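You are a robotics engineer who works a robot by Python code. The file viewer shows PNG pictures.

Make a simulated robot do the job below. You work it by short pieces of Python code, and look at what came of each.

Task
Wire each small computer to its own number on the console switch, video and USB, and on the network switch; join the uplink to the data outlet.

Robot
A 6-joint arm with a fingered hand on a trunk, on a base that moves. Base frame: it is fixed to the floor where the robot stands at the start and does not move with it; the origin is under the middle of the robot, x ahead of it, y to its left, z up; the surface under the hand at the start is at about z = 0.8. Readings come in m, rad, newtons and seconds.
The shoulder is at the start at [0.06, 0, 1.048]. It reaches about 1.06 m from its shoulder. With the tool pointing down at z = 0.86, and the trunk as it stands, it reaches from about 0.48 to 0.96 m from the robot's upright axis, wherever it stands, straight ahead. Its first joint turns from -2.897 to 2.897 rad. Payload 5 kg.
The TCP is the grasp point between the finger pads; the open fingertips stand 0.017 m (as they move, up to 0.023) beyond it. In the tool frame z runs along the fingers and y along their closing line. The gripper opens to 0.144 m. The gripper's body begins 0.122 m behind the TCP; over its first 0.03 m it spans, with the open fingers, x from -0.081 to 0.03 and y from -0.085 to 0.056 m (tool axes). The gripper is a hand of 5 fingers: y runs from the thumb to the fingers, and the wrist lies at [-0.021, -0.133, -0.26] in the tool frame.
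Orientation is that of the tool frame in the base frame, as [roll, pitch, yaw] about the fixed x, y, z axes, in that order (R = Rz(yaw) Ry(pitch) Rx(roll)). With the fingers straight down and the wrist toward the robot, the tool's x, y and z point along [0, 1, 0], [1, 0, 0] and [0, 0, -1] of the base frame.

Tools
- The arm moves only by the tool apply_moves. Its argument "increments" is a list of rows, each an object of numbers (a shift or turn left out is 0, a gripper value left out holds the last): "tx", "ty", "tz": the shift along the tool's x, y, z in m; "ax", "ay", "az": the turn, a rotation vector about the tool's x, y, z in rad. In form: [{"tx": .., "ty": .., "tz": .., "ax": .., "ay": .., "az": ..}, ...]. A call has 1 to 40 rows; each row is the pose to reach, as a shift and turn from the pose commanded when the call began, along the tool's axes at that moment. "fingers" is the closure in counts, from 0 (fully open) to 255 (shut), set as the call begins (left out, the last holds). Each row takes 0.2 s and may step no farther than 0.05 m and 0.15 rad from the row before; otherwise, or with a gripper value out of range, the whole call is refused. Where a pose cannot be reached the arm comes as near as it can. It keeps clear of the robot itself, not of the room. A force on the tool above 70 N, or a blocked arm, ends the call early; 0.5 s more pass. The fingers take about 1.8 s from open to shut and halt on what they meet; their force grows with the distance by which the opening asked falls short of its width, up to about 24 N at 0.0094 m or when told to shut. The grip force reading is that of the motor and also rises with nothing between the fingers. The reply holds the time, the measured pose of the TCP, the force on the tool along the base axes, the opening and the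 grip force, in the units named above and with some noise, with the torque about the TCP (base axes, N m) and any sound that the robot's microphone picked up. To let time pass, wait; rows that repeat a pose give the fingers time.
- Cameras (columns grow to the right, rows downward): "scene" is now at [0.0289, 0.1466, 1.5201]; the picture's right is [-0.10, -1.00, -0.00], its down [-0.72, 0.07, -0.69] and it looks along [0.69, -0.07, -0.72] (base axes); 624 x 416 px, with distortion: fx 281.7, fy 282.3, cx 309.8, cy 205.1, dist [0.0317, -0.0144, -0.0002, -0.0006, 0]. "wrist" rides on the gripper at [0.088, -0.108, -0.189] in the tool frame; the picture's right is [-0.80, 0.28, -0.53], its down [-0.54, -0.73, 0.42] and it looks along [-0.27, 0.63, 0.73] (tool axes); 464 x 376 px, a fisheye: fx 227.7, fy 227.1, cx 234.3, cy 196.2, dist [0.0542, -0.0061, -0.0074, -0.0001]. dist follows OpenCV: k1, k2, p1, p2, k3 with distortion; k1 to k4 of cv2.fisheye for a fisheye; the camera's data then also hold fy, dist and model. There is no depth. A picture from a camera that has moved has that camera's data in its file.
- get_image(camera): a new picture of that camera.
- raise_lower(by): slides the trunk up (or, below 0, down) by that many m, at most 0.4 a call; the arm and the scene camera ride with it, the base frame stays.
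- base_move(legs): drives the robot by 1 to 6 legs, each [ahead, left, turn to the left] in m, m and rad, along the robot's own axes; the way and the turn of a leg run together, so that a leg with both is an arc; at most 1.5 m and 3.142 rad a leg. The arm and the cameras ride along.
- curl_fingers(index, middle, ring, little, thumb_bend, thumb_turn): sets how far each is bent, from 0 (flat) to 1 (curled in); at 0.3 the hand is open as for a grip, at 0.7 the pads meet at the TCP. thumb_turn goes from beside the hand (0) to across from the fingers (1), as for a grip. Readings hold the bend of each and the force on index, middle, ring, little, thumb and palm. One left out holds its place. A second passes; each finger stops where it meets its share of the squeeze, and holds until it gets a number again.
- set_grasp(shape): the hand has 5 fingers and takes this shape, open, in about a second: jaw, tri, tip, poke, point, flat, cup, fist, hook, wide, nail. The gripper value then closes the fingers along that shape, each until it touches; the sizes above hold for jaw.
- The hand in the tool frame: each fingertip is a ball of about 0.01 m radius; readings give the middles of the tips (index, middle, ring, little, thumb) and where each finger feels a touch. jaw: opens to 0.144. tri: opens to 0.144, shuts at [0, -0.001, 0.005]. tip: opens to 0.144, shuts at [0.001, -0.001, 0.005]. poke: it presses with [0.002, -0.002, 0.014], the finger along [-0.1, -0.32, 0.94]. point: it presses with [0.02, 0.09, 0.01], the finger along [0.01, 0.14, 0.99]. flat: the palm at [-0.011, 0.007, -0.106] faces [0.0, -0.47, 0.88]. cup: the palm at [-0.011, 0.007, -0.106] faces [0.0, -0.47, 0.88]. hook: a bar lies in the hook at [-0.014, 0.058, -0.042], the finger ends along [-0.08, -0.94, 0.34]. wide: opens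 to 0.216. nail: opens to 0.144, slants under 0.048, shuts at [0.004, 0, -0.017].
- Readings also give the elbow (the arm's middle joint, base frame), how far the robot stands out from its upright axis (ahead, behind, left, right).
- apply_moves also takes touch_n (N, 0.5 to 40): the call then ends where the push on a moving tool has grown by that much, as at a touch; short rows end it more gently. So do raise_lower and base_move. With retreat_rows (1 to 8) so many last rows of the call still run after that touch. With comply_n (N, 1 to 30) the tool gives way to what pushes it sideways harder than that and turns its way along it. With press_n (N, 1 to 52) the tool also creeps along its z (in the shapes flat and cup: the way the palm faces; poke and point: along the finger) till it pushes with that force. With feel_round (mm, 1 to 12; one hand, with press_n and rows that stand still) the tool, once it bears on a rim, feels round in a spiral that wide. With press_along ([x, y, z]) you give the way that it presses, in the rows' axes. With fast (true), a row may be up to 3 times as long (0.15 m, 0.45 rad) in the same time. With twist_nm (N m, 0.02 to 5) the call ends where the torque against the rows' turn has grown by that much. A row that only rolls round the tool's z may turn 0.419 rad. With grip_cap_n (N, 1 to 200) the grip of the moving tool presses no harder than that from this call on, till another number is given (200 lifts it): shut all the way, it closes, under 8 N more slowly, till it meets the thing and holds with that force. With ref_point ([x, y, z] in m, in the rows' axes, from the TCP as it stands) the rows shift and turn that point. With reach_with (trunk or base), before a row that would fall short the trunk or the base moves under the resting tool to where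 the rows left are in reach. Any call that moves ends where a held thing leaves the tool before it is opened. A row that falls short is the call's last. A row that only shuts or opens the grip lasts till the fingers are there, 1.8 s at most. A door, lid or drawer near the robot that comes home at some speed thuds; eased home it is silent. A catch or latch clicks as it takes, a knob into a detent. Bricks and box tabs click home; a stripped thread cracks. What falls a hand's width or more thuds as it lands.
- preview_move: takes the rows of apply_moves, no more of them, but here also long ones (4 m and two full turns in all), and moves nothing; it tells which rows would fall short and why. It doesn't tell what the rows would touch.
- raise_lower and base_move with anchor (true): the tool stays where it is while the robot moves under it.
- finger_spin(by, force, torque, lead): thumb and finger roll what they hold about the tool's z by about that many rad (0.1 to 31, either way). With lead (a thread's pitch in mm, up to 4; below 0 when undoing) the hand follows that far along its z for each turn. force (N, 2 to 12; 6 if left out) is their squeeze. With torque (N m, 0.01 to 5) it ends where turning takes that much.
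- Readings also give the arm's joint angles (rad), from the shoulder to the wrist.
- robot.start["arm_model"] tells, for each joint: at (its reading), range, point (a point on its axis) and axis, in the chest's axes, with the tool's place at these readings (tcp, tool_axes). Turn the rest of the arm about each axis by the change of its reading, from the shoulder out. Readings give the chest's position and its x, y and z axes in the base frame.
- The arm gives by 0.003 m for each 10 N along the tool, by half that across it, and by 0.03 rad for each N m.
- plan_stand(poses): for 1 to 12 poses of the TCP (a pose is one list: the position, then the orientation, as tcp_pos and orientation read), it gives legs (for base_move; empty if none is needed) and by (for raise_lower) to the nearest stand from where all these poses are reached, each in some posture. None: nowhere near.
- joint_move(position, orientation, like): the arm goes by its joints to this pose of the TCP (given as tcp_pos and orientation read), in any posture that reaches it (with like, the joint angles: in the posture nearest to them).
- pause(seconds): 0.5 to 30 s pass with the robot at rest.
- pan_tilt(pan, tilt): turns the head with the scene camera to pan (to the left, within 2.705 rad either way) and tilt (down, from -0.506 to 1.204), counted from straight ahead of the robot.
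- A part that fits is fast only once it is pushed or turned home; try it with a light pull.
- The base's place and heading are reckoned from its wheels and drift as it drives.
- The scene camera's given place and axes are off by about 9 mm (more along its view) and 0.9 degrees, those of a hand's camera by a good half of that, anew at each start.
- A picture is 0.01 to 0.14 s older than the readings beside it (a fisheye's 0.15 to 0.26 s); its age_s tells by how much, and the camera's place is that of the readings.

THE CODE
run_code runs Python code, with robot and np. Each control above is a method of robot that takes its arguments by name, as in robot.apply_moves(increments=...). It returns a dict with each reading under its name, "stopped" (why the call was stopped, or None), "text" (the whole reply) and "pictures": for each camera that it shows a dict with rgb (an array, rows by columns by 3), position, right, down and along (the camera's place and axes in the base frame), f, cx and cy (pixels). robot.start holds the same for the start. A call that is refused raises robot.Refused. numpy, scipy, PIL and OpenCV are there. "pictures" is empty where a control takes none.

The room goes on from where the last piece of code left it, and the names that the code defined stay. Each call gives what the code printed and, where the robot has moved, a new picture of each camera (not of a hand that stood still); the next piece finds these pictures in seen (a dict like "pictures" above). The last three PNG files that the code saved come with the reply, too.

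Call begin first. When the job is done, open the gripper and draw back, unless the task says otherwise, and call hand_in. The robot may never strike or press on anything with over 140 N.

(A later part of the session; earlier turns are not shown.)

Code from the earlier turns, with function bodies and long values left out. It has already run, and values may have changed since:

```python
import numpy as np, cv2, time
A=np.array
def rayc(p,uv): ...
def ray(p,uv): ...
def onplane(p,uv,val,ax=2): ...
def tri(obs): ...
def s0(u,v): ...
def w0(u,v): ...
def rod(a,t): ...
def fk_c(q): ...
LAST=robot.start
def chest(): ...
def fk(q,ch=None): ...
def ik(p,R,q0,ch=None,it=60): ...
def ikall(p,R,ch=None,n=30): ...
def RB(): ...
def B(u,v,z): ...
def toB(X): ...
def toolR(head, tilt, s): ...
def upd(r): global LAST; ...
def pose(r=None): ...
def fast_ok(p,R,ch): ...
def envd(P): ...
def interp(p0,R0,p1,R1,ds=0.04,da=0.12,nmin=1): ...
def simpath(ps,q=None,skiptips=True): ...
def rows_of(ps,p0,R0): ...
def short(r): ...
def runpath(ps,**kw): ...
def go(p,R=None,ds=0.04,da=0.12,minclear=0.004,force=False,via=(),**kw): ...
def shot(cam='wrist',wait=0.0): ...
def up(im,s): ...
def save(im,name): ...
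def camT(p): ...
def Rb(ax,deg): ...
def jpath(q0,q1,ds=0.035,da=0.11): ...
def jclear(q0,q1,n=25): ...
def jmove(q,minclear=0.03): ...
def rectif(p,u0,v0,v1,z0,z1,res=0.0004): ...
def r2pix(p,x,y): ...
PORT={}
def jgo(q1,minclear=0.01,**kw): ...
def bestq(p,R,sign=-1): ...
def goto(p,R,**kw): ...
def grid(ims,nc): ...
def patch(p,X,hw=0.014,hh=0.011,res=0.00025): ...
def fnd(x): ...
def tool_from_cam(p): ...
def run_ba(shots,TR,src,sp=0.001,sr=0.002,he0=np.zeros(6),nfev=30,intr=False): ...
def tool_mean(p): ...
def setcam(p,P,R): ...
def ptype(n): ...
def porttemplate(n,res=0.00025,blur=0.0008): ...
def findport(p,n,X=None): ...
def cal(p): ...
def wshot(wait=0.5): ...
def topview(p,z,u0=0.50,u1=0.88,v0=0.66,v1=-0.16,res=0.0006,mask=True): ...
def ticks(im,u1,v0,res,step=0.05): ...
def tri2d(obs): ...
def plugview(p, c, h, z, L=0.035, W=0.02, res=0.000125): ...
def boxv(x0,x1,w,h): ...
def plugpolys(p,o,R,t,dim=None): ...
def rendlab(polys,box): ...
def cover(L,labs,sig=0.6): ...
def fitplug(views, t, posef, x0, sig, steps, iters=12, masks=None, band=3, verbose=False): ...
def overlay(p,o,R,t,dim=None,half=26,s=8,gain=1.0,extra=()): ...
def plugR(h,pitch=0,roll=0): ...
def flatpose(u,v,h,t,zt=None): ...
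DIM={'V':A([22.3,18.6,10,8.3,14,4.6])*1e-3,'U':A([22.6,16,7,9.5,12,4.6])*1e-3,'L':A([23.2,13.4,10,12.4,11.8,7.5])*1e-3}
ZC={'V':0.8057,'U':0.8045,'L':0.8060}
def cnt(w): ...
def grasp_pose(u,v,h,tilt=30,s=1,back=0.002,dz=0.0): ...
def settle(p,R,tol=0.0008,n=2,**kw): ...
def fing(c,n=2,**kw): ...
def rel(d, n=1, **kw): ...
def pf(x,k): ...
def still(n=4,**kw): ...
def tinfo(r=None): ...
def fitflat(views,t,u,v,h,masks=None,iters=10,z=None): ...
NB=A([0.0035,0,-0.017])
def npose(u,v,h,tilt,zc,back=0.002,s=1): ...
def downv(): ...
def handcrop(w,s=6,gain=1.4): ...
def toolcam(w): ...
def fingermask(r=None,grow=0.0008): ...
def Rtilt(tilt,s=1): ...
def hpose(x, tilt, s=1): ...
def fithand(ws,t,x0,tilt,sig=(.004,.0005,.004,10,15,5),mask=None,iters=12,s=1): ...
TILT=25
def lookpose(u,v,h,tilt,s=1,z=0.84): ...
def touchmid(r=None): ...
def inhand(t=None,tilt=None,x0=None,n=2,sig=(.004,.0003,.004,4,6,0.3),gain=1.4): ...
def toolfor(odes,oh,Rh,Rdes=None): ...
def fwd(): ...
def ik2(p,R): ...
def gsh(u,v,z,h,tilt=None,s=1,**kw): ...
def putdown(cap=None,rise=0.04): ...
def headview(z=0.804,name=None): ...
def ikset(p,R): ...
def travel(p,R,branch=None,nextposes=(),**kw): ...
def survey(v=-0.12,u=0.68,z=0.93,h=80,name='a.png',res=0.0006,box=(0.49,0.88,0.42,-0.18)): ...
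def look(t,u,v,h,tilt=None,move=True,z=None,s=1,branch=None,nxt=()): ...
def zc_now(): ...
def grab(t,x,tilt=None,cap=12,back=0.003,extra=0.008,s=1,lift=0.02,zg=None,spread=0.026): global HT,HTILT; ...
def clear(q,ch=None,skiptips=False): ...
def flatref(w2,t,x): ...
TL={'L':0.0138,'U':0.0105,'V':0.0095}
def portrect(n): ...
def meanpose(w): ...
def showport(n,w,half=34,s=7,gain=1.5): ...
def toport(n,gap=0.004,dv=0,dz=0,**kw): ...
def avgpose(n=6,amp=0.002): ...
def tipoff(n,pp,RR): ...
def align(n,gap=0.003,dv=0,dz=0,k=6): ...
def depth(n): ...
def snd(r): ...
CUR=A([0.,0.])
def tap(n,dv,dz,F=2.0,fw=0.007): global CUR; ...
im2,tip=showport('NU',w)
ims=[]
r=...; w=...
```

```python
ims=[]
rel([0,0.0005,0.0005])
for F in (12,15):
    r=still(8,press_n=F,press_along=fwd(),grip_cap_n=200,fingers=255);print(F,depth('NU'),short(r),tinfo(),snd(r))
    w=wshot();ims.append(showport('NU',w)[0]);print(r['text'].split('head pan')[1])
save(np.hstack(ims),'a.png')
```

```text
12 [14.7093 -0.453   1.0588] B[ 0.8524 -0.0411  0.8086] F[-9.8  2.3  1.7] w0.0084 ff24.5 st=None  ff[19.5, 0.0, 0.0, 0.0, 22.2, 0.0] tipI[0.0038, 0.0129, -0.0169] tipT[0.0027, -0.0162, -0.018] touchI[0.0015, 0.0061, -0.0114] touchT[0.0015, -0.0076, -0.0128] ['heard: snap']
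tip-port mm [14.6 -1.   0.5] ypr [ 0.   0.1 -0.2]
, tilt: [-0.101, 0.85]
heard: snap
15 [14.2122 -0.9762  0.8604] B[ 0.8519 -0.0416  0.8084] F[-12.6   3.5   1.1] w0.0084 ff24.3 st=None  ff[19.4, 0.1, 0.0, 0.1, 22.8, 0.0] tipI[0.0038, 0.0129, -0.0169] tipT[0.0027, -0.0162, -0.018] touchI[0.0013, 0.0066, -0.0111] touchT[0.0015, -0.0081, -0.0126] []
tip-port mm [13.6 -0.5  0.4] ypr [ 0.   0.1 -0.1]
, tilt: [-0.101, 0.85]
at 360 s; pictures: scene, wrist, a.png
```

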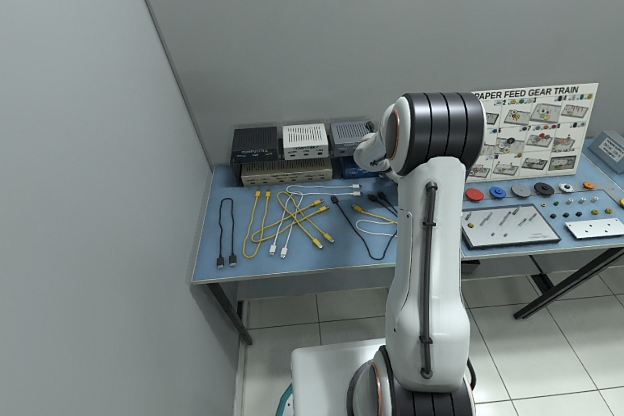

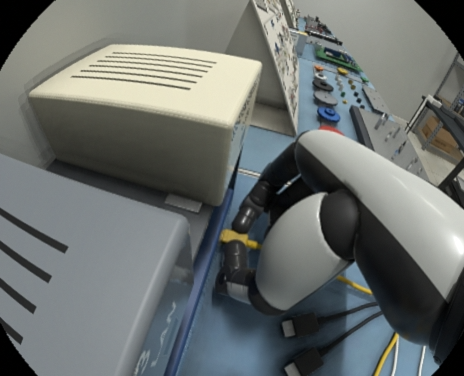

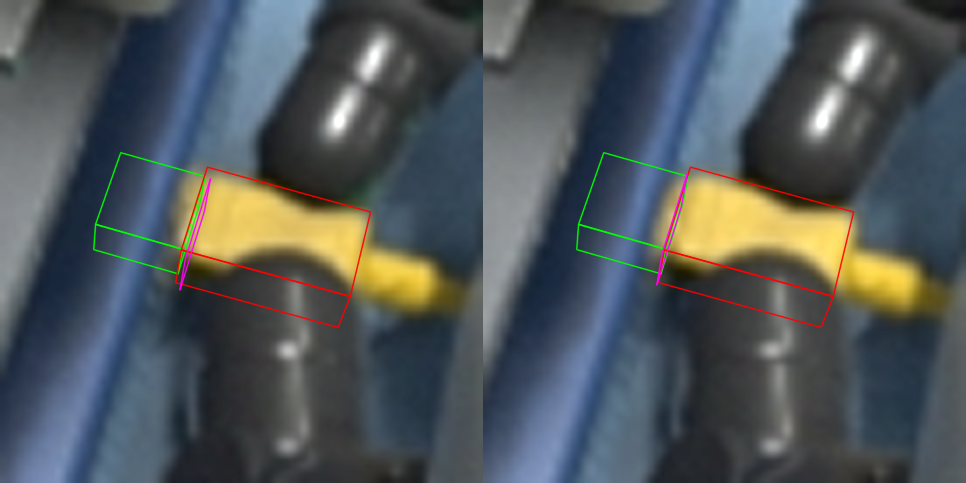

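```python
def release(n,pull=True):
    r=still(3,press_n=1,press_along=fwd())
    if pull:
        r=rel([-0.002,0,0],n=4,touch_n=3);print('pull',depth(n),short(r)[:70],snd(r))
        if r['force'] and toB(A(r['force']))[0]>1.5: rel([0.0004,0,0])
    r=fing(cnt(DIM[HT][1]+0.006),n=4,grip_cap_n=200);print('open',short(r),r['finger forces'],snd(r))
    r=rel([-0.003,0,0.018],n=4,touch_n=5);r=rel([-0.03,0,0.02],n=3);print(short(r),snd(r))
def checkport(n,w=None):
    w=w or wshot();t=ptype(n);return overlay(w,PORT[n],plugR(0),t,gain=1.4,half=30,s=7)
release('NU');im=checkport('NU')
w=survey();save(im,'b.png')
```

```text
pull [12.3477  0.2406  0.839 ] B[ 0.85   -0.0404  0.8084] F[ 2.   1.2 -1. ] w0.0072 ff24.0 st=None  []
open B[ 0.8486 -0.0409  0.8083] F[ 0.1  0.7 -0.6] w0.0184 ff0.1 st=None  [0.0, 0.1, 0.1, 0.0, 0.0, 0.1] []
B[ 0.8176 -0.0419  0.8449] F[ 0.4 -0.1 -0.2] w0.0184 ff0.0 st=None  []
jmove B[ 0.6796 -0.1212  1.0924] F[ 0.3  0.4 -0.3] w0.0183 ff0.1 st=None  [0.801, 0.136, 0.0, 1.66, 0.339, 1.175, -1.11]
at 375 s; pictures: scene, wrist, a.png, b.png
```

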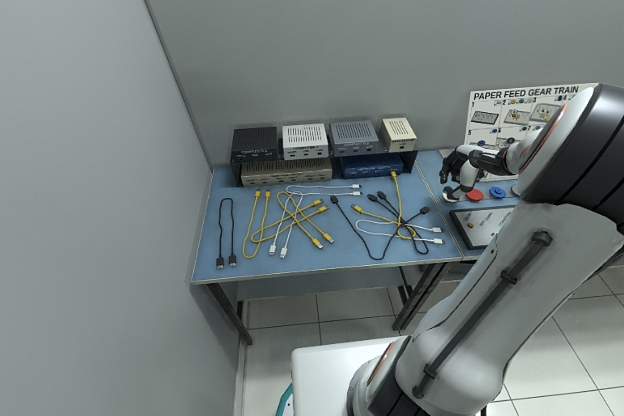

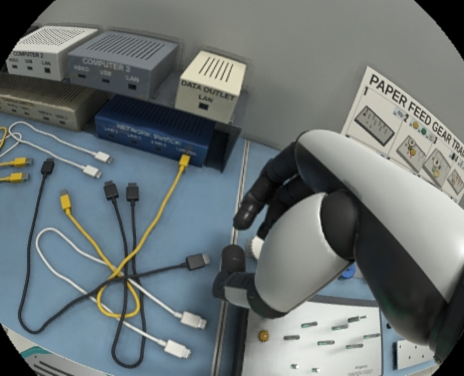

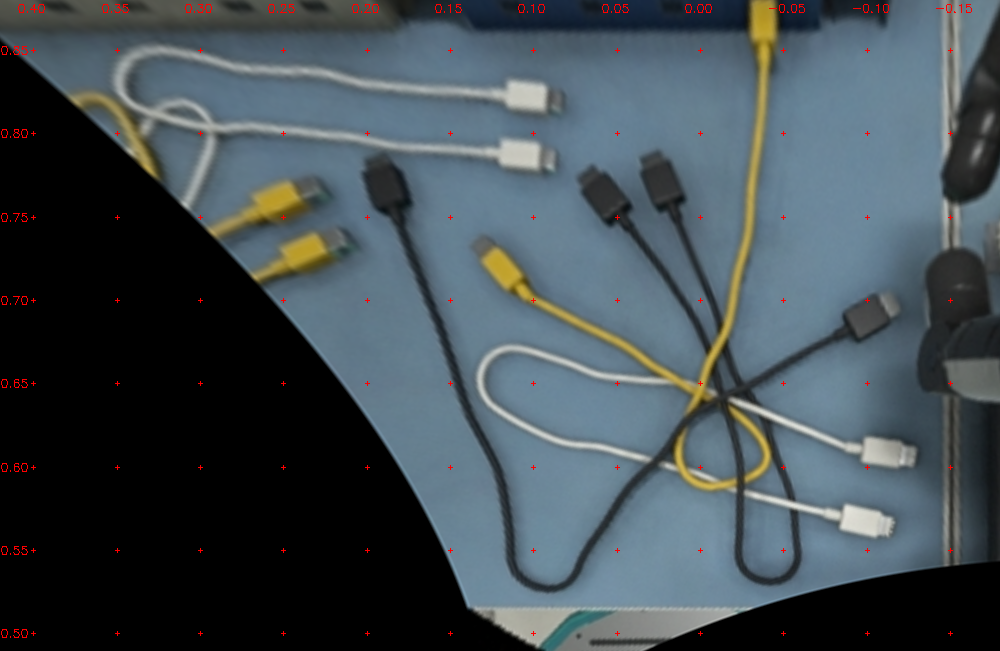

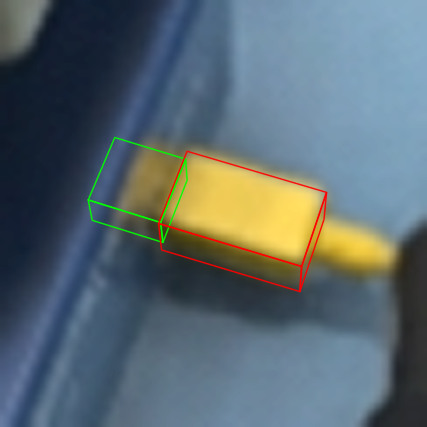

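```python
x,im,w=look('L',0.717,0.12,38,nxt=[npose(0.8,-0.048,0,25,0.94)],branch=-1);save(im,'a.png')
```

```text
jmove B[0.6952 0.1182 0.8831] F[-0.5 -0.1 -0.3] w0.0183 ff0.0 st=None  [0.084, 0.005, 0.0, 2.447, 1.436, -0.267, -0.4]
off by 0.0042 0.005 time: 379.6
tcp_pos: [0.7059, -0.0716, 0.8222]
orientation: [-3.137, -0.436, 0.388]
force: [0.4, 0.3, -0.6]
torque: [-0.02, -0.05, 0.02]
width: 0.0323
finger_force: 0.0
shape: nail
bend: [0.71, 0.93, 0.95, 0.96, 0.48, 1.0]
finger forces: [0.1, 0.1, 0.0, 0.1, 0.1, 0.0]
fingertips: [[0.0032, 0.0277, -
plug [ 0.7169  0.1153 42.2348] [0.082, 0.18, 0.0, 2.456, 0.899, -0.368, 0.222]
at 380 s; pictures: scene, wrist, a.png
```

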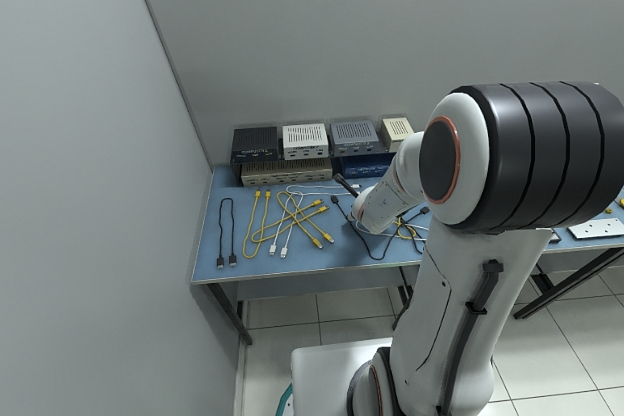

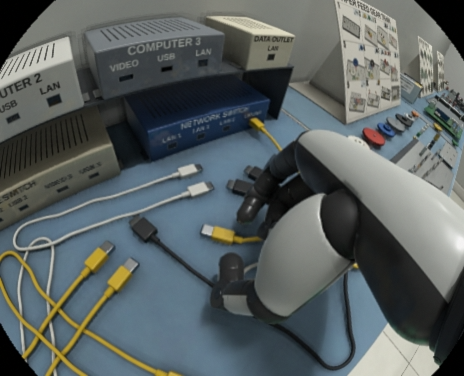

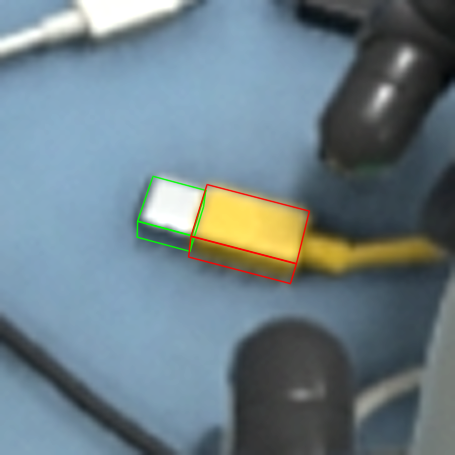

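```python
ws=grab('L',x,spread=0,lift=0.015,zg=0.8135)
xr,im0=flatref(ws[1],'L',x)
r=gsh(0.74,0.05,0.88,20,ds=0.02,da=0.08);print(short(r))
r=gsh(0.79,-0.048,0.935,0,ds=0.02,da=0.08);print(short(r),tinfo())
xh,oh,Rh,im=inhand(x0=xr,sig=(.002,.0003,.002,4,0.7,0.3))
p,R=toport('OUT',0.02,ds=0.02);w=wshot();im2,tip=showport('OUT',w,half=44,s=5)
save(np.hstack([im0,im,im2[:424]]),'a.png')
```

```text
off by 0.0048 0.01 time: 380.7
tcp_pos: [0.7185, -0.0815, 0.812]
orientation: [-3.14, -0.432, 0.475]
force: [0.7, -0.8, 0.2]
torque: [0.02, 0.03, -0.01]
width: 0.0264
finger_force: 1.4
shape: nail
bend: [0.72, 0.93, 0.95, 0.96, 0.51, 1.0]
finger forces: [0.0, 0.0, 0.0, 0.0, 0.0, 0.0]
fingertips: [[0.0029, 0.0233, -0.0
down zc 0.8107 ff[2.4, 0.0, 0.1, 0.0, 2.5, 0.1] tipI[0.0045, 0.0214, -0.0153] tipT[0.0035, -0.0217, -0.0177] touchI[-0.0022, 0.0137, -0.006] touchT[-0.0036, -0.0188, -0.0082]
shut zc 0.8144 B[0.7173 0.1173 0.7975] F[0.2 0.3 1.6] w0.0074 ff12.4 st=None  ff[9.6, 0.0, 0.0, 0.0, 9.7, 0.0] tipI[0.0041, 0.0136, -0.0162] tipT[0.0028, -0.0164, -0.0182] touchI[0.0007, 0.006, -0.0109] touchT[0.0011, -0.0077, -0.012]
up B[0.7175 0.1164 0.8114] F[-0.  -0.2  0.8] w0.0073 ff11.9 st=None  ff[10.0, 0.0, 0.0, 0.0, 9.9, 0.1] tipI[0.0048, 0.0128, -0.0163] tipT[0.0028, -0.0164, -0.0182] touchI[0.0005, 0.006, -0.0108] touchT[0.0021, -0.0076, -0.012]
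flatref [ 0.0022 -0.0005 -0.0087  3.5434  0.1613 -0.1262]
B[0.7439 0.0511 0.8639] F[0.4 0.2 0.3] w0.0074 ff12.3 st=None 
B[ 0.7954 -0.0493  0.9167] F[-0.5  0.1 -0.5] w0.0073 ff12.3 st=None  ff[9.6, 0.0, 0.0, 0.0, 9.6, 0.0] tipI[0.0048, 0.0128, -0.0163] tipT[0.0028, -0.0164, -0.0182] touchI[0.0004, 0.0059, -0.0105] touchT[-0.0009, -0.0082, -0.0091]
hand [ 0.0014 -0.0008 -0.0079  2.8038 -0.565   0.0506] touch [-0.0003 -0.0011 -0.0102]
tip-port mm [-21.2   0.2  -0.2] ypr [ 0.1  0.1 -0.2]
at 397 s; pictures: scene, wrist, a.png
```

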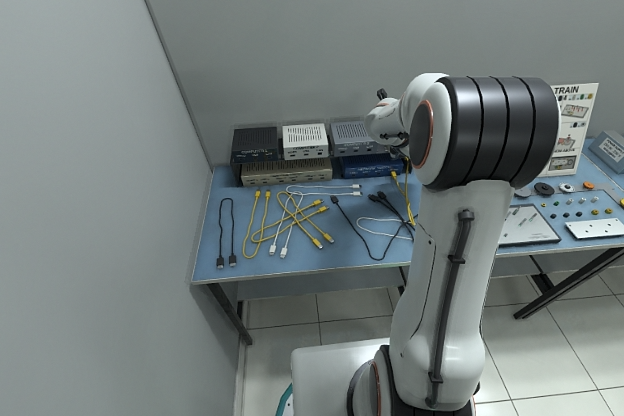

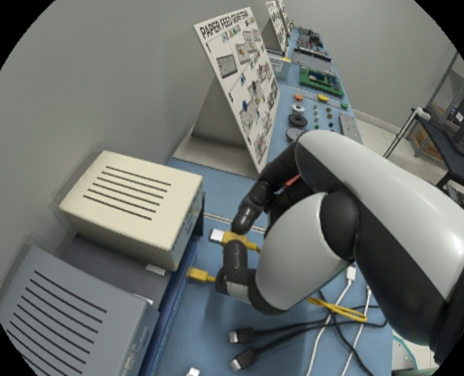

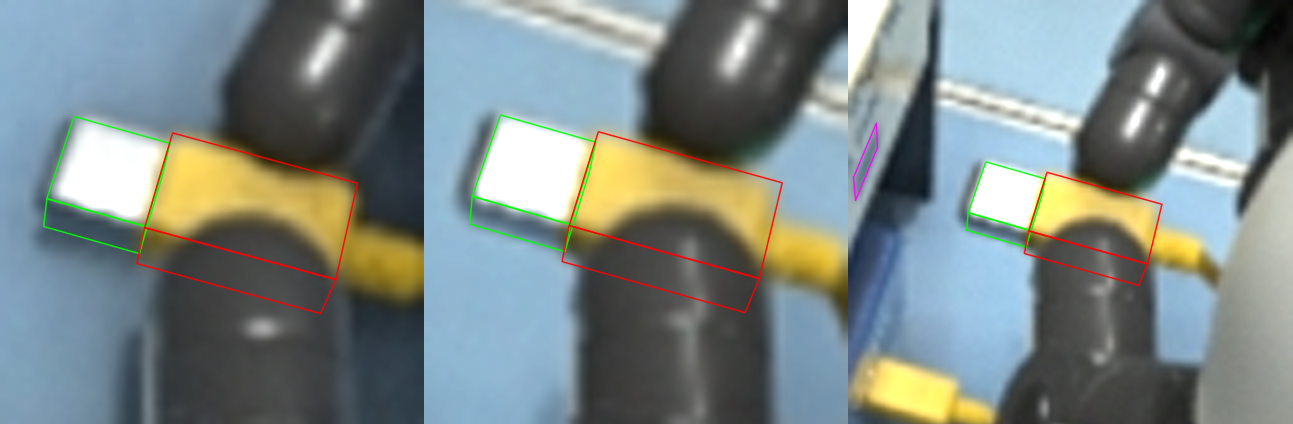

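```python
def start(n,dv=0,dz=0,F=5):
    global CUR
    toport(n,0.005,ds=0.01);align(n,0.003,dv/1000,dz/1000);CUR=A([dv,dz],float)
    r=rel([0.008,0,0],n=8,touch_n=2.5);print('touch',np.round(depth(n),1),short(r)[:60])
    r=still(8,press_n=F,press_along=fwd());print('press',np.round(depth(n),1),short(r),tinfo(),snd(r))
    return showport(n,wshot(),half=30)[0]
def home(n,Fs=(9,13),k=8):
    for F in Fs:
        r=still(k,press_n=F,press_along=fwd(),grip_cap_n=200,fingers=255);print(F,np.round(depth(n),1),short(r),tinfo(),snd(r))
        if snd(r):break
    return showport(n,wshot(),half=30)[0]
im=start('OUT');save(im,'a.png')
```

```text
align corr mm [ 2.4  0.6 -0.5]
touch [2.7 0.4 0.8] B[ 0.8419 -0.0487  0.9247] F[-0.9  0.7 -0.6] w0.0072 ff12.1 
press [3.6 0.3 0.9] B[ 0.8427 -0.0488  0.9248] F[-4.6  0.6  0.7] w0.0072 ff11.7 st=None  ff[9.9, 0.0, 0.1, 0.1, 10.4, 0.0] tipI[0.0048, 0.0128, -0.0163] tipT[0.0042, -0.0162, -0.017] touchI[-0.0007, 0.0062, -0.0091] touchT[0.0004, -0.0081, -0.0099] []
tip-port mm [3.4 0.4 0.3] ypr [ 0.   0.1 -0.1]
at 407 s; pictures: scene, wrist, a.png
```

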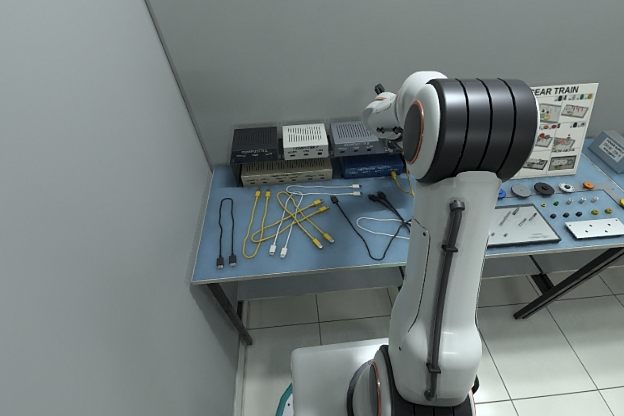

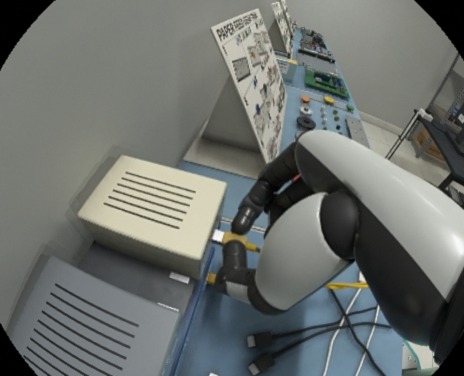

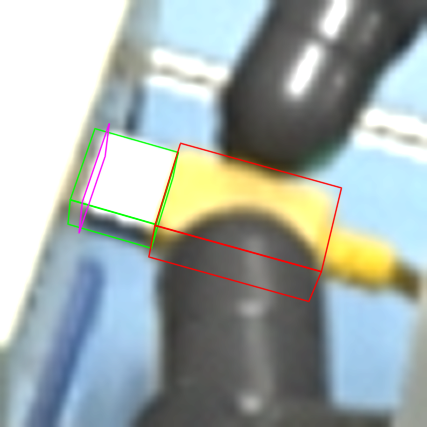

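```python
im=home('OUT',Fs=(8,12,14));save(im,'a.png')
```

```text
8 [ 7.  -0.4  0.5] B[ 0.8462 -0.0494  0.9244] F[-5.8 -0.1  1.1] w0.0069 ff24.0 st=None  ff[21.5, 0.1, 0.1, 0.0, 21.4, 0.1] tipI[0.0048, 0.0128, -0.0163] tipT[0.0031, -0.016, -0.0177] touchI[-0.001, 0.0058, -0.0082] touchT[-0.0021, -0.0076, -0.0082] []
12 [10.9  0.3  0.5] B[ 0.8501 -0.0486  0.9244] F[-11.2  -0.2   2.2] w0.0069 ff24.2 st=None  ff[21.9, 0.1, 0.0, 0.0, 21.9, 0.0] tipI[0.0048, 0.0128, -0.0163] tipT[0.0022, -0.0164, -0.0183] touchI[-0.0012, 0.0055, -0.0077] touchT[-0.0024, -0.0082, -0.0082] []
14 [15.1  0.4  1.5] B[ 0.8542 -0.0486  0.9254] F[-10.6  -0.2   1. ] w0.0069 ff24.4 st=None  ff[21.7, 0.0, 0.0, 0.0, 21.9, 0.0] tipI[0.0048, 0.0128, -0.0163] tipT[0.0022, -0.0164, -0.0183] touchI[-0.0006, 0.0054, -0.0079] touchT[-0.0029, -0.0075, -0.008] ['heard: snap']
tip-port mm [14.6 -0.3  2. ] ypr [-0.2 -0.1 -0.1]
at 413 s; pictures: scene, wrist, a.png
```

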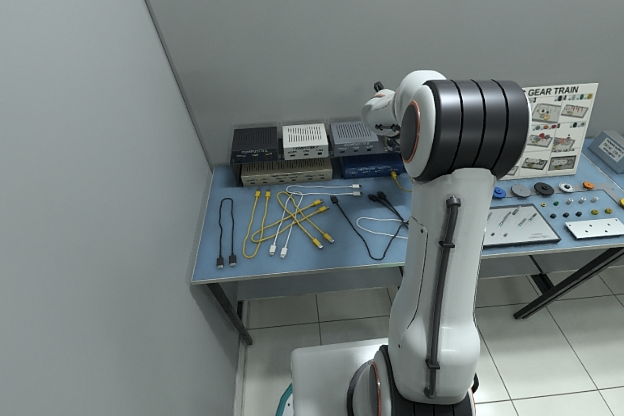

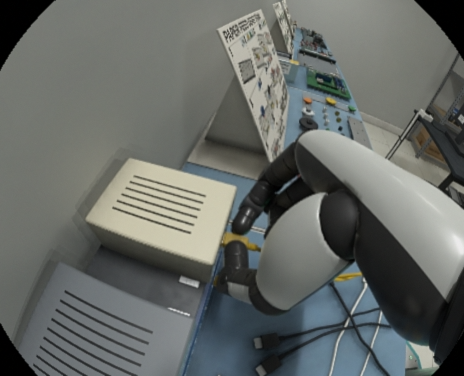

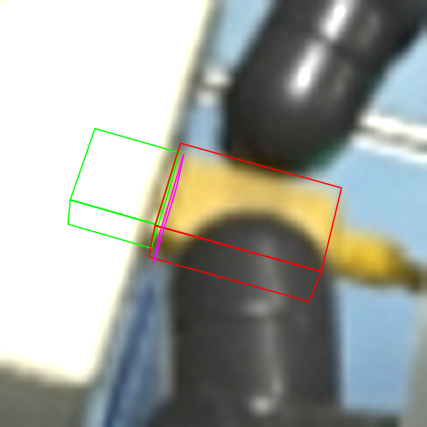

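```python
release('OUT',pull=False);im=checkport('OUT')
w=survey(v=-0.13,u=0.62,z=0.93);save(im,'b.png')
```

```text
open B[ 0.8535 -0.0488  0.9243] F[0.  0.  0.4] w0.0193 ff0.1 st=None  [0.0, 0.0, 0.0, 0.0, 0.0, 0.1] []
B[ 0.821  -0.0485  0.9609] F[-0.1  0.7 -1.1] w0.0193 ff0.1 st=None  []
jmove B[ 0.6196 -0.1309  1.0332] F[-0.  -0.2 -0.4] w0.0193 ff0.1 st=None  [0.906, 0.086, 0.0, 1.873, 0.452, 1.105, -1.306]
at 426 s; pictures: scene, wrist, a.png, b.png
```

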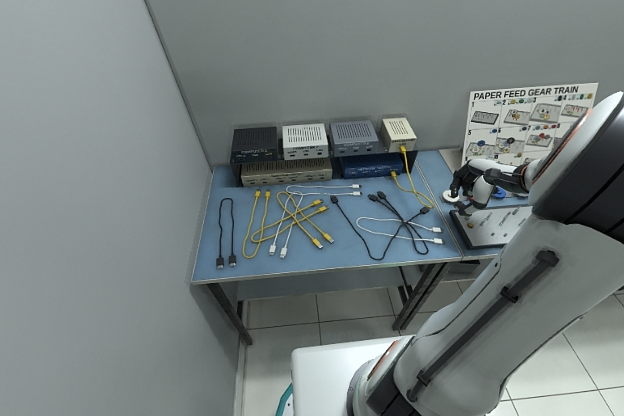

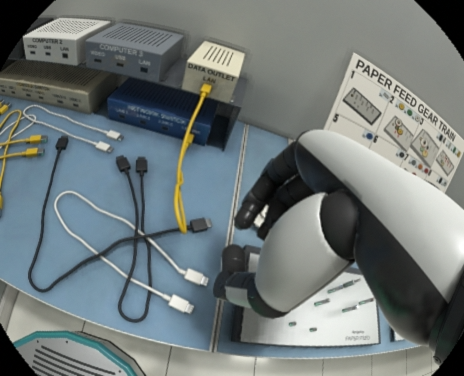

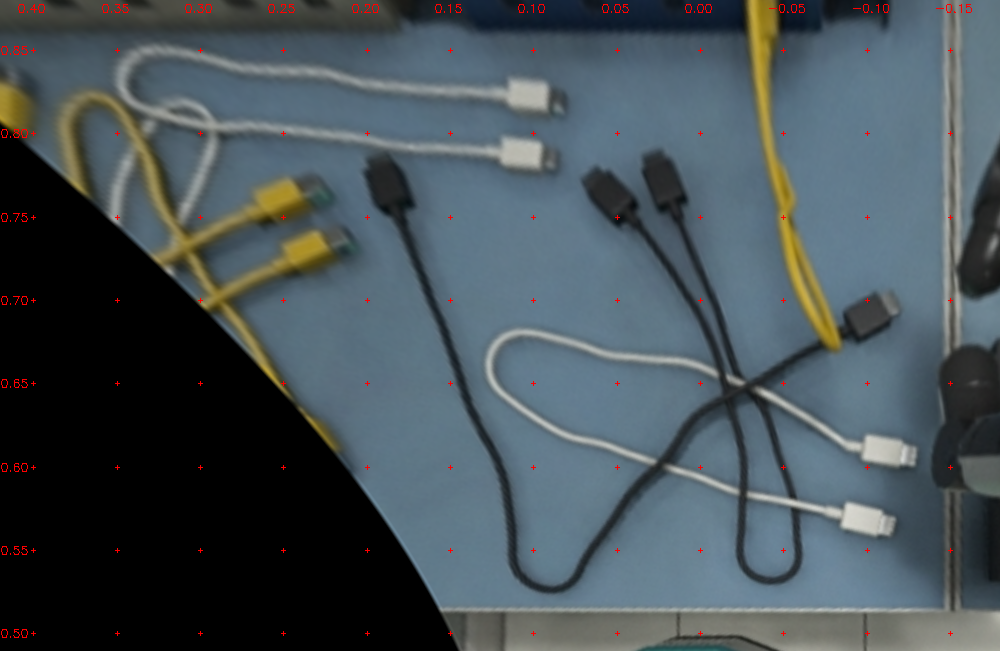

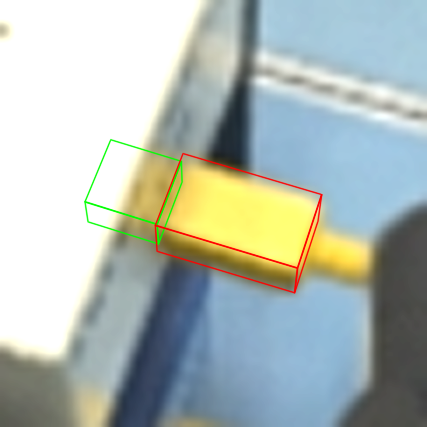

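```python
def lookpose(u,v,h,tilt,s=1,z=0.84):
    p,R=npose(u,v,h,tilt,z,back=0.022*s,s=s);return p+plugR(h)[:,1]*0.012*s,R
def lookpose2(u,v,h,tilt,s=1): return lookpose(u,v,h,tilt,s,z=0.84)
nxt=[npose(0.62,0.15,-100,10,0.86,s=-1),npose(0.70,0.05,-60,10,0.86,s=-1),npose(0.78,0.0,-30,10,0.86,s=-1)]
x,im,w=look('L',0.598,0.2655,215,tilt=10,s=-1,nxt=nxt);save(im,'a.png')
```

```text
plug [  0.5996   0.266  212.3007] [-0.559, 0.202, 0.0, 2.276, -1.126, 1.162, 1.731]
at 431 s; pictures: scene, wrist, a.png
```

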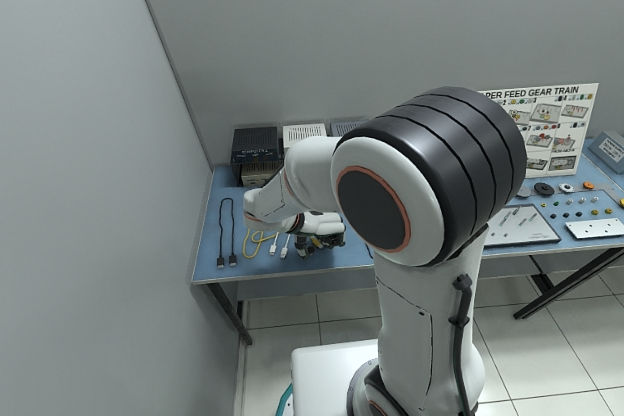

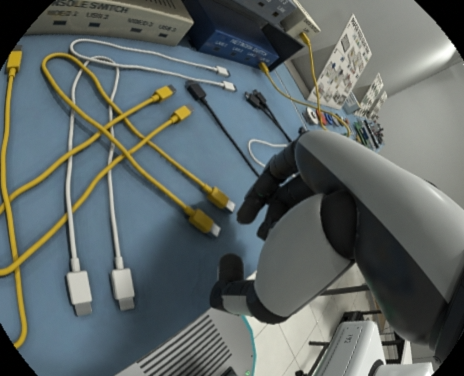

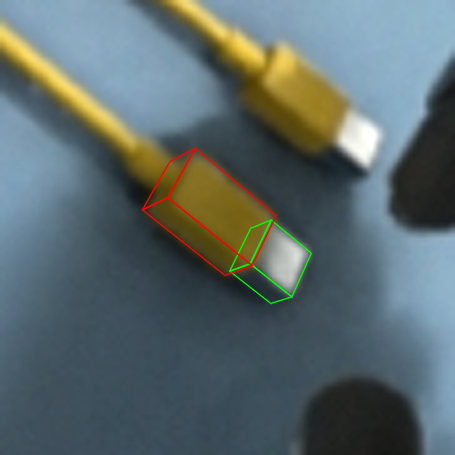

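```python
ws=grab('L',[0.599,0.2657,213.5],tilt=10,s=-1,spread=0,lift=0.03,zg=0.8135,back=0.0)
save(np.hstack([handcrop(w,4) for w in ws]),'a.png')
def carry(pts,s=1,ds=0.02,da=0.08):
    for u,v,z,h in pts:
        r=gsh(u,v,z,h,s=s,ds=ds,da=da,minclear=-0.003);print(short(r)[:75],r['finger forces'][0],snd(r))
        if r['stopped'] or r['finger forces'][0]<0.8: print('!!',r['text'][-300:]);return False
    return True
carry([(0.60,0.20,0.87,-125),(0.65,0.12,0.88,-85),(0.715,0.085,0.85,-45)],s=-1)
```

```text
down zc 0.8179 ff[2.6, 0.0, 0.0, 0.1, 0.0, 0.0] tipI[0.0039, 0.0207, -0.0159] tipT[0.0036, -0.0221, -0.0174] touchI[0.0056, 0.033, -0.0095] touchTNone
shut zc 0.8176 B[0.5949 0.2636 0.8014] F[-1.  -0.9  2.7] w0.0072 ff12.3 st=None  ff[10.3, 0.1, 0.0, 0.0, 9.9, 0.1] tipI[0.0041, 0.0123, -0.0158] tipT[0.0032, -0.0162, -0.0177] touchI[-0.001, 0.005, -0.0082] touchT[-0.0015, -0.0085, -0.0065]
up B[0.5955 0.2624 0.8312] F[-0.  -0.3 -0.1] w0.0061 ff12.1 st=None  ff[9.8, 0.1, 0.0, 0.0, 9.8, 0.0] tipI[0.0046, 0.0135, -0.0152] tipT[0.0032, -0.0162, -0.0177] touchI[-0.0011, 0.0067, -0.0073] touchT[-0.0025, -0.0082, -0.0073]
B[0.5965 0.1937 0.8551] F[-0.4  0.4  0.6] w0.0060 ff12.8 st=None  9.8 []
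Traceback (most recent call last):
  File "code61", line 9, in <module>
    carry([(0.60,0.20,0.87,-125),(0.65,0.12,0.88,-85),(0.715,0.085,0.85,-45)],s=-1)
    ~~~~~^^^^^^^^^^^^^^^^^^^^^^^^^^^^^^^^^^^^^^^^^^^^^^^^^^^^^^^^^^^^^^^^^^^^^^^^^^
  File "code61", line 6, in carry
    r=gsh(u,v,z,h,s=s,ds=ds,da=da,minclear=-0.003);print(short(r)[:75],r['finger forces'][0],snd(r))
  File "code39", line 3, in gsh
    return go(*npose(u,v,h,tilt or HTILT,z,back=0,s=s),**kw)
  File "code7", line 56, in go
    if not force and (not ok or w[0]<minclear or mj>0.8): raise RuntimeError('path %s %s %.2f'%(ok,w,mj))
                                                          ^^^^^^^^^^^^^^^^^^^^^^^^^^^^^^^^^^^^^^^^^^^^^^^
RuntimeError: path True (0.09246191406625284, 'table', 1) 0.84
at 444 s; pictures: scene, wrist, a.png
```

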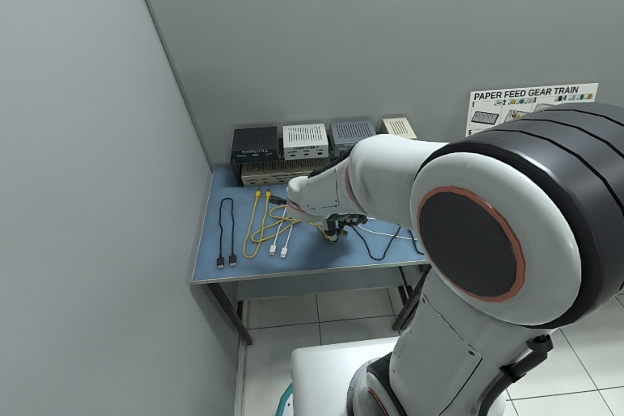

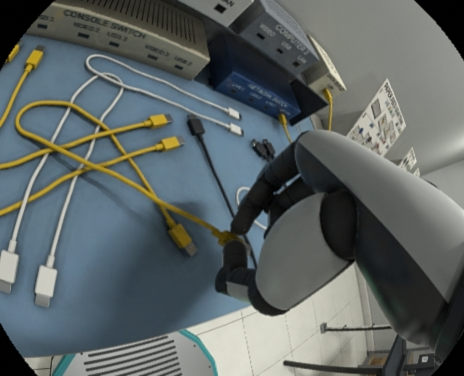

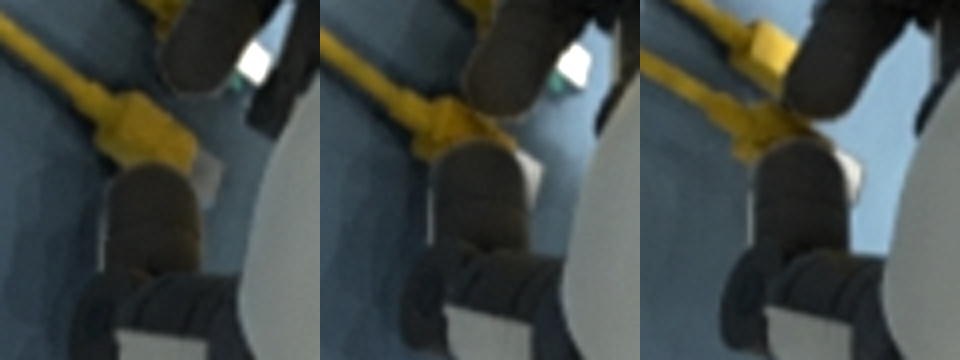

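```python
def plancarry(pts,s=1,opts=(0,12,-12,24,-24),final=0,verbose=True):
    # beam search over small lean offsets (pitch, roll) at the waypoints
    p0,R0=pose();beam=[(0,A(LAST['joint angles']),p0,R0,[])]
    for k,(u,v,z,h) in enumerate(pts):
        new=[];last=k==len(pts)-1
        for dt,dr in ([(0,0)] if last and final==0 else [(a,b) for a in opts for b in (0,15,-15)]):
            R=rod(plugR(h)[:,0],np.radians(dr))@toolR(h,HTILT+dt,s);p=B(u,v,z)-R@NB
            for c,q,pp,RR,path in beam:
                ok,q2,w,mj=simpath(interp(pp,RR,p,R,0.02,0.08),q,skiptips=False)
                if ok and w[0]>0.006 and mj<0.6: new.append((c+mj+abs(dt)/60+abs(dr)/50,q2,p,R,path+[(p,R)]))
        if not new: print('no way at',k);return None
        new.sort(key=lambda b:b[0]);beam=new[:4]
    if verbose: print('plan',round(beam[0][0],2),np.round(beam[0][1],2))
    return beam[0][4]
def carry(pts,s=1,**kw):
    path=plancarry(pts,s,**kw)
    if path is None: return False
    for p,R in path:
        r=go(p,R,ds=0.02,da=0.08,minclear=-0.003);print(short(r)[:75],r['finger forces'][0],snd(r))
        if r['stopped'] or r['finger forces'][0]<0.8: print('!!',r['text'][-300:]);return False
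    return True
print(LAST['joint angles'])
carry([(0.67,0.16,0.87,-105),(0.76,0.13,0.87,-85),(0.775,0.07,0.87,-75)],s=-1)
```

```text
[-0.347, 0.024, 0.0, 2.405, -1.244, 0.855, 1.484]
plan 1.07 [ 0.26  0.33  0.    2.    0.76  0.27 -1.39]
B[0.6701 0.1595 0.8533] F[ 0.1 -0.3  0.1] w0.0054 ff11.8 st=None  10.2 []
B[0.7586 0.1232 0.8536] F[ 0.1  0.1 -0.1] w0.0059 ff5.6 st=None  8.2 []
B[0.7781 0.0633 0.8534] F[ 0.4 -0.1  0.3] w0.0059 ff5.4 st=None  5.1 []
at 449 s; pictures: scene, wrist
```

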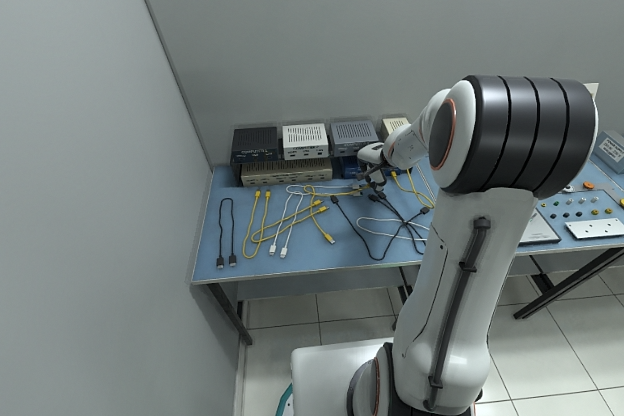

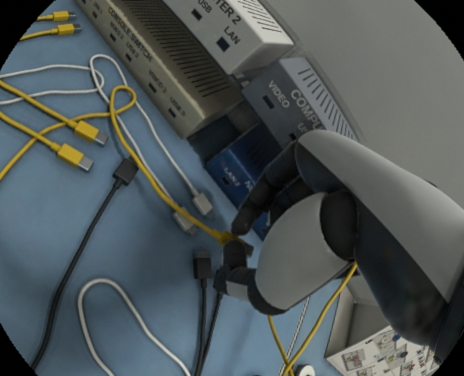

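```python
ok=carry([(0.718,0.09,0.84,-40)],s=-1)
if ok:
    putdown()
    x,im,w=look('L',0.718,0.09,-45,nxt=[npose(0.8,0.012,0,25,0.83)]);save(im,'a.png')
```

```text
plan 0.22 [ 0.38  0.37  0.    2.03  0.89  0.74 -2.35]
B[0.72   0.0863 0.8234] F[-0.8  0.4  0.4] w0.0060 ff5.4 st=None  5.2 []
put B[0.7216 0.0852 0.8027] F[0.6 0.2 1.1] w0.0061 ff6
jmove B[0.7137 0.1108 0.9419] F[ 0.1 -0.2  0.1] w0.0322 ff0.1 st=None  [-0.22, 0.428, 0.0, 1.698, -1.201, 1.782, 2.402]
plug [  0.7189   0.0883 -56.042 ] [-0.222, 0.613, 0.0, 1.747, -1.127, 1.539, 2.665]
at 467 s; pictures: scene, wrist, a.png
```

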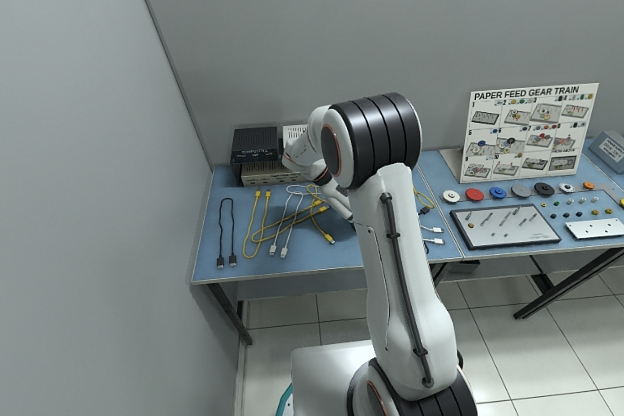

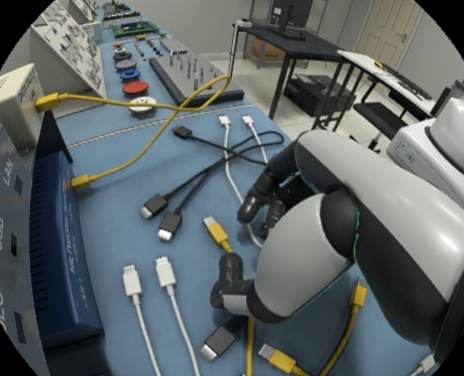

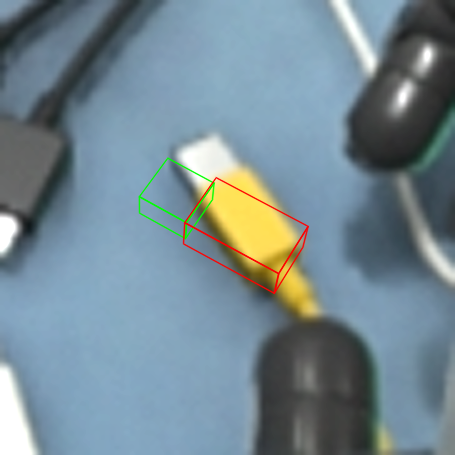

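```python
def coarse(w,t,u,v,h,rad=0.02,dh=70,z=None):
    res=0.0005;H=rad+0.04
    wm=dict(w);wm['rgb']=np.dstack([w['rgb'],fingermask()])
    im=topview(wm,(z or ZC[t])+DIM[t][2]/2-0.001,u-H,u+H,v+H,v-H,res).astype(np.float32);oc=im[...,3]>100;im=im[...,:3]
    bg=np.median(im[~oc],0);s=im.sum(2)+1;blue=(im[...,2]-im[...,0])/s;b0=(bg[2]-bg[0])/bg.sum()
    if t=='L': m=np.clip((-blue)/0.12,0,1)
    elif t=='U': m=np.clip((b0*0.75-blue)/(b0*0.5),0,1)*np.clip((im[...,0]/bg[0]-1.0)/0.3,0,1)*(blue>-0.1)
    else: m=np.clip((0.75-im[...,2]/bg[2])/0.25,0,1)*np.clip((b0*0.9-blue)/(b0*0.4),0,1)*(blue>-0.1)
    m[oc]=0.3;d=DIM[t];g=np.arange(-0.036,0.0361,res);Vg,Ug=np.meshgrid(-g,-g);best=(-1e9,)
    for a in np.arange(h-dh,h+dh+1,4):
        c,sn=np.cos(np.radians(a)),np.sin(np.radians(a));X=Ug*c+Vg*sn;Y=-Ug*sn+Vg*c
        pos=((np.abs(X)<d[0]/2)&(np.abs(Y)<d[1]/2))|((X<0)&(X>-d[0]/2-0.012)&(np.abs(Y)<0.003))
        neg=(X>-d[0]/2-0.012)&(X<d[0]/2+(0.005 if t=='L' else 0))&(np.abs(Y)<d[1]/2+0.005)&~pos
        C=cv2.matchTemplate(m.astype(np.float32),(pos*1.0-neg*0.8).astype(np.float32),cv2.TM_CCORR);_,mx,_,(i,j)=cv2.minMaxLoc(C)
        if mx>best[0]: best=(mx,u+H-(j+len(g)//2)*res,v+H-(i+len(g)//2)*res,a,mx/pos.sum())
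    return best[1:4],best[4]
def look(t,u,v,h,tilt=None,move=True,z=None,s=1,branch=None,nxt=(),rad=0.015,dh=70):
    tilt=tilt or TILT
    if move: travel(*lookpose(u,v,h,tilt,s),branch=branch,nextposes=[npose(u,v,h,tilt,0.813,s=s)]+list(nxt),fingers=cnt(0.036))
    w=wshot();c,sc=coarse(w,t,u,v,h,rad,dh,z);x,(o,Rp)=fitflat([w],t,*c,masks=[fingermask()],z=z)
    print('plug',x,'coarse',np.round(c,3),round(sc,2),LAST['joint angles']);return x,overlay(w,o,Rp,t,gain=1.3,half=45,s=5),w
x,im,w=look('L',0.718,0.09,-45,move=False);save(im,'a.png')
for tilt in (15,25,35):
    print(tilt,[(np.round(q,2),clear(q,skiptips=True)) for q in ikset(*npose(*x,tilt,0.813))])
```

```text
plug [  0.7174   0.0869 -83.069 ] coarse [  0.718   0.086 -91.   ] 0.76 [-0.22, 0.613, 0.0, 1.747, -1.127, 1.539, 2.663]
15 [(array([-0.02,  0.89,  0.  ,  1.28, -2.75, -1.98,  0.73]), (0.016535597476591016, 'rack', 9)), (array([-0.02,  0.89,  0.  ,  1.28, -0.91,  1.98,  2.57]), (0.016538530347329314, 'rack', 9))]
25 [(array([-0.08,  0.91,  0.  ,  1.29, -2.85, -1.98,  0.89]), (0.011731673500528422, 'rack', 10)), (array([-0.08,  0.91,  0.  ,  1.29, -1.01,  1.98,  2.72]), (0.011793311625275076, 'rack', 10))]
35 [(array([-0.13,  0.95,  0.  ,  1.28, -1.13,  2.02,  2.85]), (-0.0058376559706817335, 'rack', 10))]
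at 468 s; pictures: scene, wrist, a.png
```

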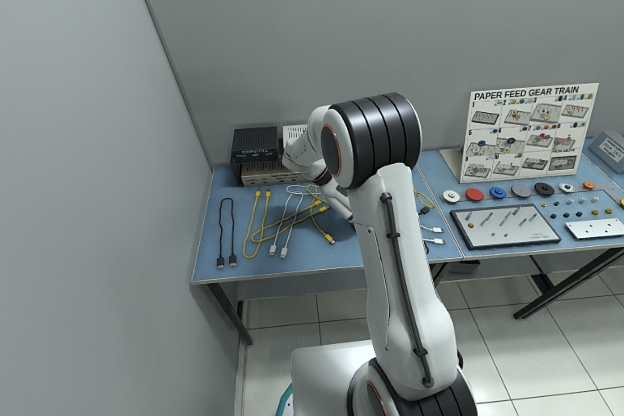

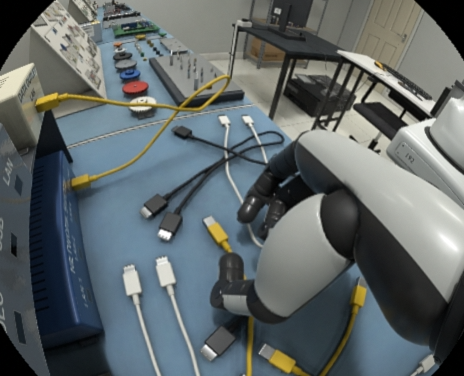

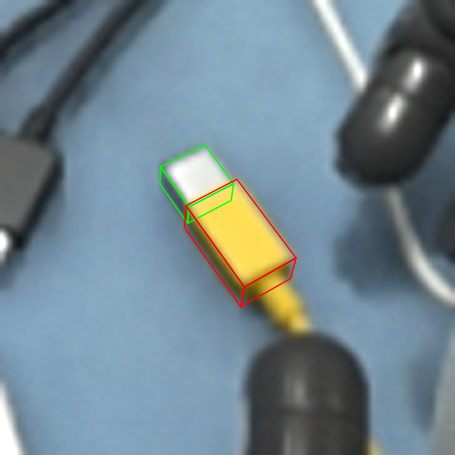

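```python
xg=[x[0],x[1],-70]
print([(np.round(q,2),clear(q,skiptips=True)) for q in ikset(*npose(*xg,25,0.813))])
ws=grab('L',xg,spread=0,lift=0.02,zg=0.8138,extra=0.011)
xr,im0=flatref(ws[1],'L',xg)
save(np.hstack([handcrop(w,4) for w in ws]+[im0[32:392]]),'a.png')
```

```text
[(array([-0.12,  0.83,  0.  ,  1.45, -1.04,  1.81,  2.7 ]), (0.02644919025908754, 'rack', 8))]
down zc 0.8111 ff[2.1, 0.0, 0.0, 0.1, 0.5, 0.0] tipI[0.0021, 0.0223, -0.016] tipT[0.0032, -0.0242, -0.0182] touchI[-0.0031, 0.0171, -0.0071] touchT[-0.0013, -0.0152, -0.0071]
shut zc 0.8150 B[0.7176 0.0846 0.7981] F[0.  1.  1.2] w0.0077 ff11.6 st=None  ff[9.7, 0.0, 0.0, 0.0, 9.7, 0.0] tipI[0.0037, 0.0129, -0.0161] tipT[0.0028, -0.0171, -0.0174] touchI[0.0019, 0.006, -0.0113] touchT[-0.0011, -0.0089, -0.0121]
up B[0.7179 0.0845 0.8169] F[-0.7 -0.1 -0.7] w0.0074 ff11.6 st=None  ff[9.3, 0.1, 0.1, 0.0, 9.1, 0.0] tipI[0.0037, 0.0135, -0.0158] tipT[0.0027, -0.0161, -0.018] touchI[0.0023, 0.0052, -0.0103] touchT[-0.0002, -0.0079, -0.0116]
flatref [ 0.0013 -0.0005 -0.0083 -4.3021 -0.2089 -0.0411]
at 480 s; pictures: scene, wrist, a.png
```

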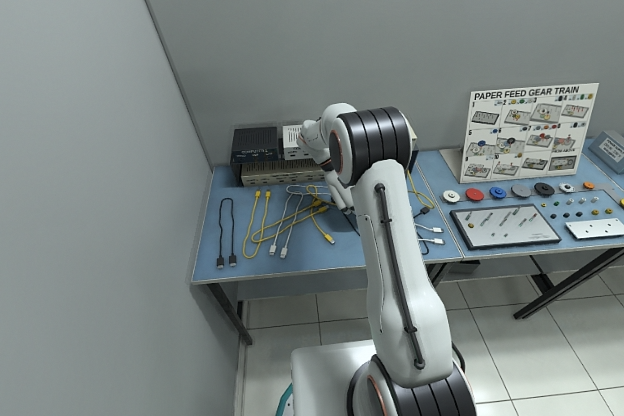

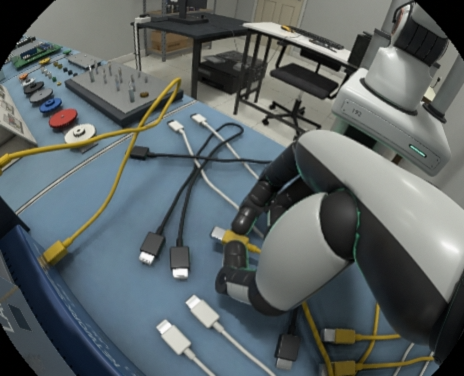

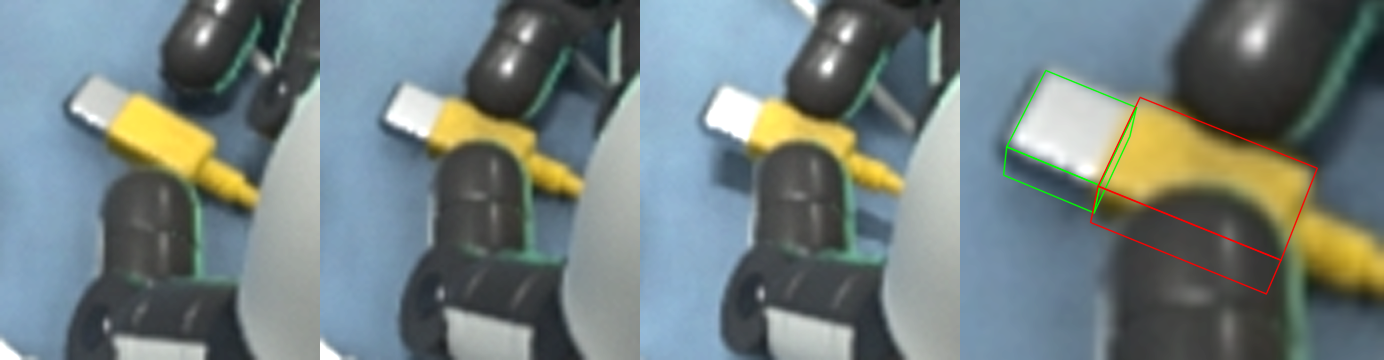

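```python
def before(n,z=None,gap=0.05):
    b=toB(PORT[n]);return (0.8625-TL[HT]-0.014-gap,b[1],z or b[2]+0.012,0)
def prep(n):
    global xh,oh,Rh
    xh,oh,Rh,im=inhand(x0=xr,sig=(.002,.0003,.002,5,0.7,0.3));return im
ok=carry([(0.735,0.05,0.85,-40),before('N3',0.84,0.04)])
im=prep('N3');save(im,'a.png')
if ok and abs(xh[3])<12:
    toport('N3',0.02,ds=0.02);im1=prep('N3');im2=start('N3');save(np.hstack([im,im1,im2[:424]]),'a.png')
```

```text
plan 0.14 [ 0.06  0.48  0.    1.97 -1.48  0.77  2.53]
B[0.7363 0.0494 0.8332] F[-0.4 -0.3  0.3] w0.0068 ff12.6 st=None  9.1 []
B[0.7987 0.011  0.8224] F[-0.1  1.   0.9] w0.0068 ff12.6 st=None  9.8 []
hand [ 0.0009 -0.0015 -0.0077 -4.816  -1.3115 -0.1972] touch [-0.001  -0.0018 -0.0076]
hand [ 0.001  -0.0019 -0.0082 -3.9698 -1.3483 -0.2877] touch [-0.0009 -0.0022 -0.0074]
align corr mm [2.  1.1 1.1]
touch [1.9 0.  1.1] B[0.8418 0.0105 0.8125] F[ 0.2 -1.1 -1. ] w0.0065 ff11.6 st=
press [2.2 0.1 0.3] B[0.8421 0.0107 0.8118] F[-5.4 -1.   0.4] w0.0066 ff12.4 st=None  ff[11.0, 0.0, 0.0, 0.0, 10.5, 0.0] tipI[0.0048, 0.0134, -0.0167] tipT[0.0029, -0.0174, -0.0177] touchI[-0.0007, 0.005, -0.0082] touchT[-0.0012, -0.0093, -0.0073] []
tip-port mm [ 2.3 -0.4  0.6] ypr [ 0.1 -0.3  0.4]
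at 500 s; pictures: scene, wrist, a.png
```

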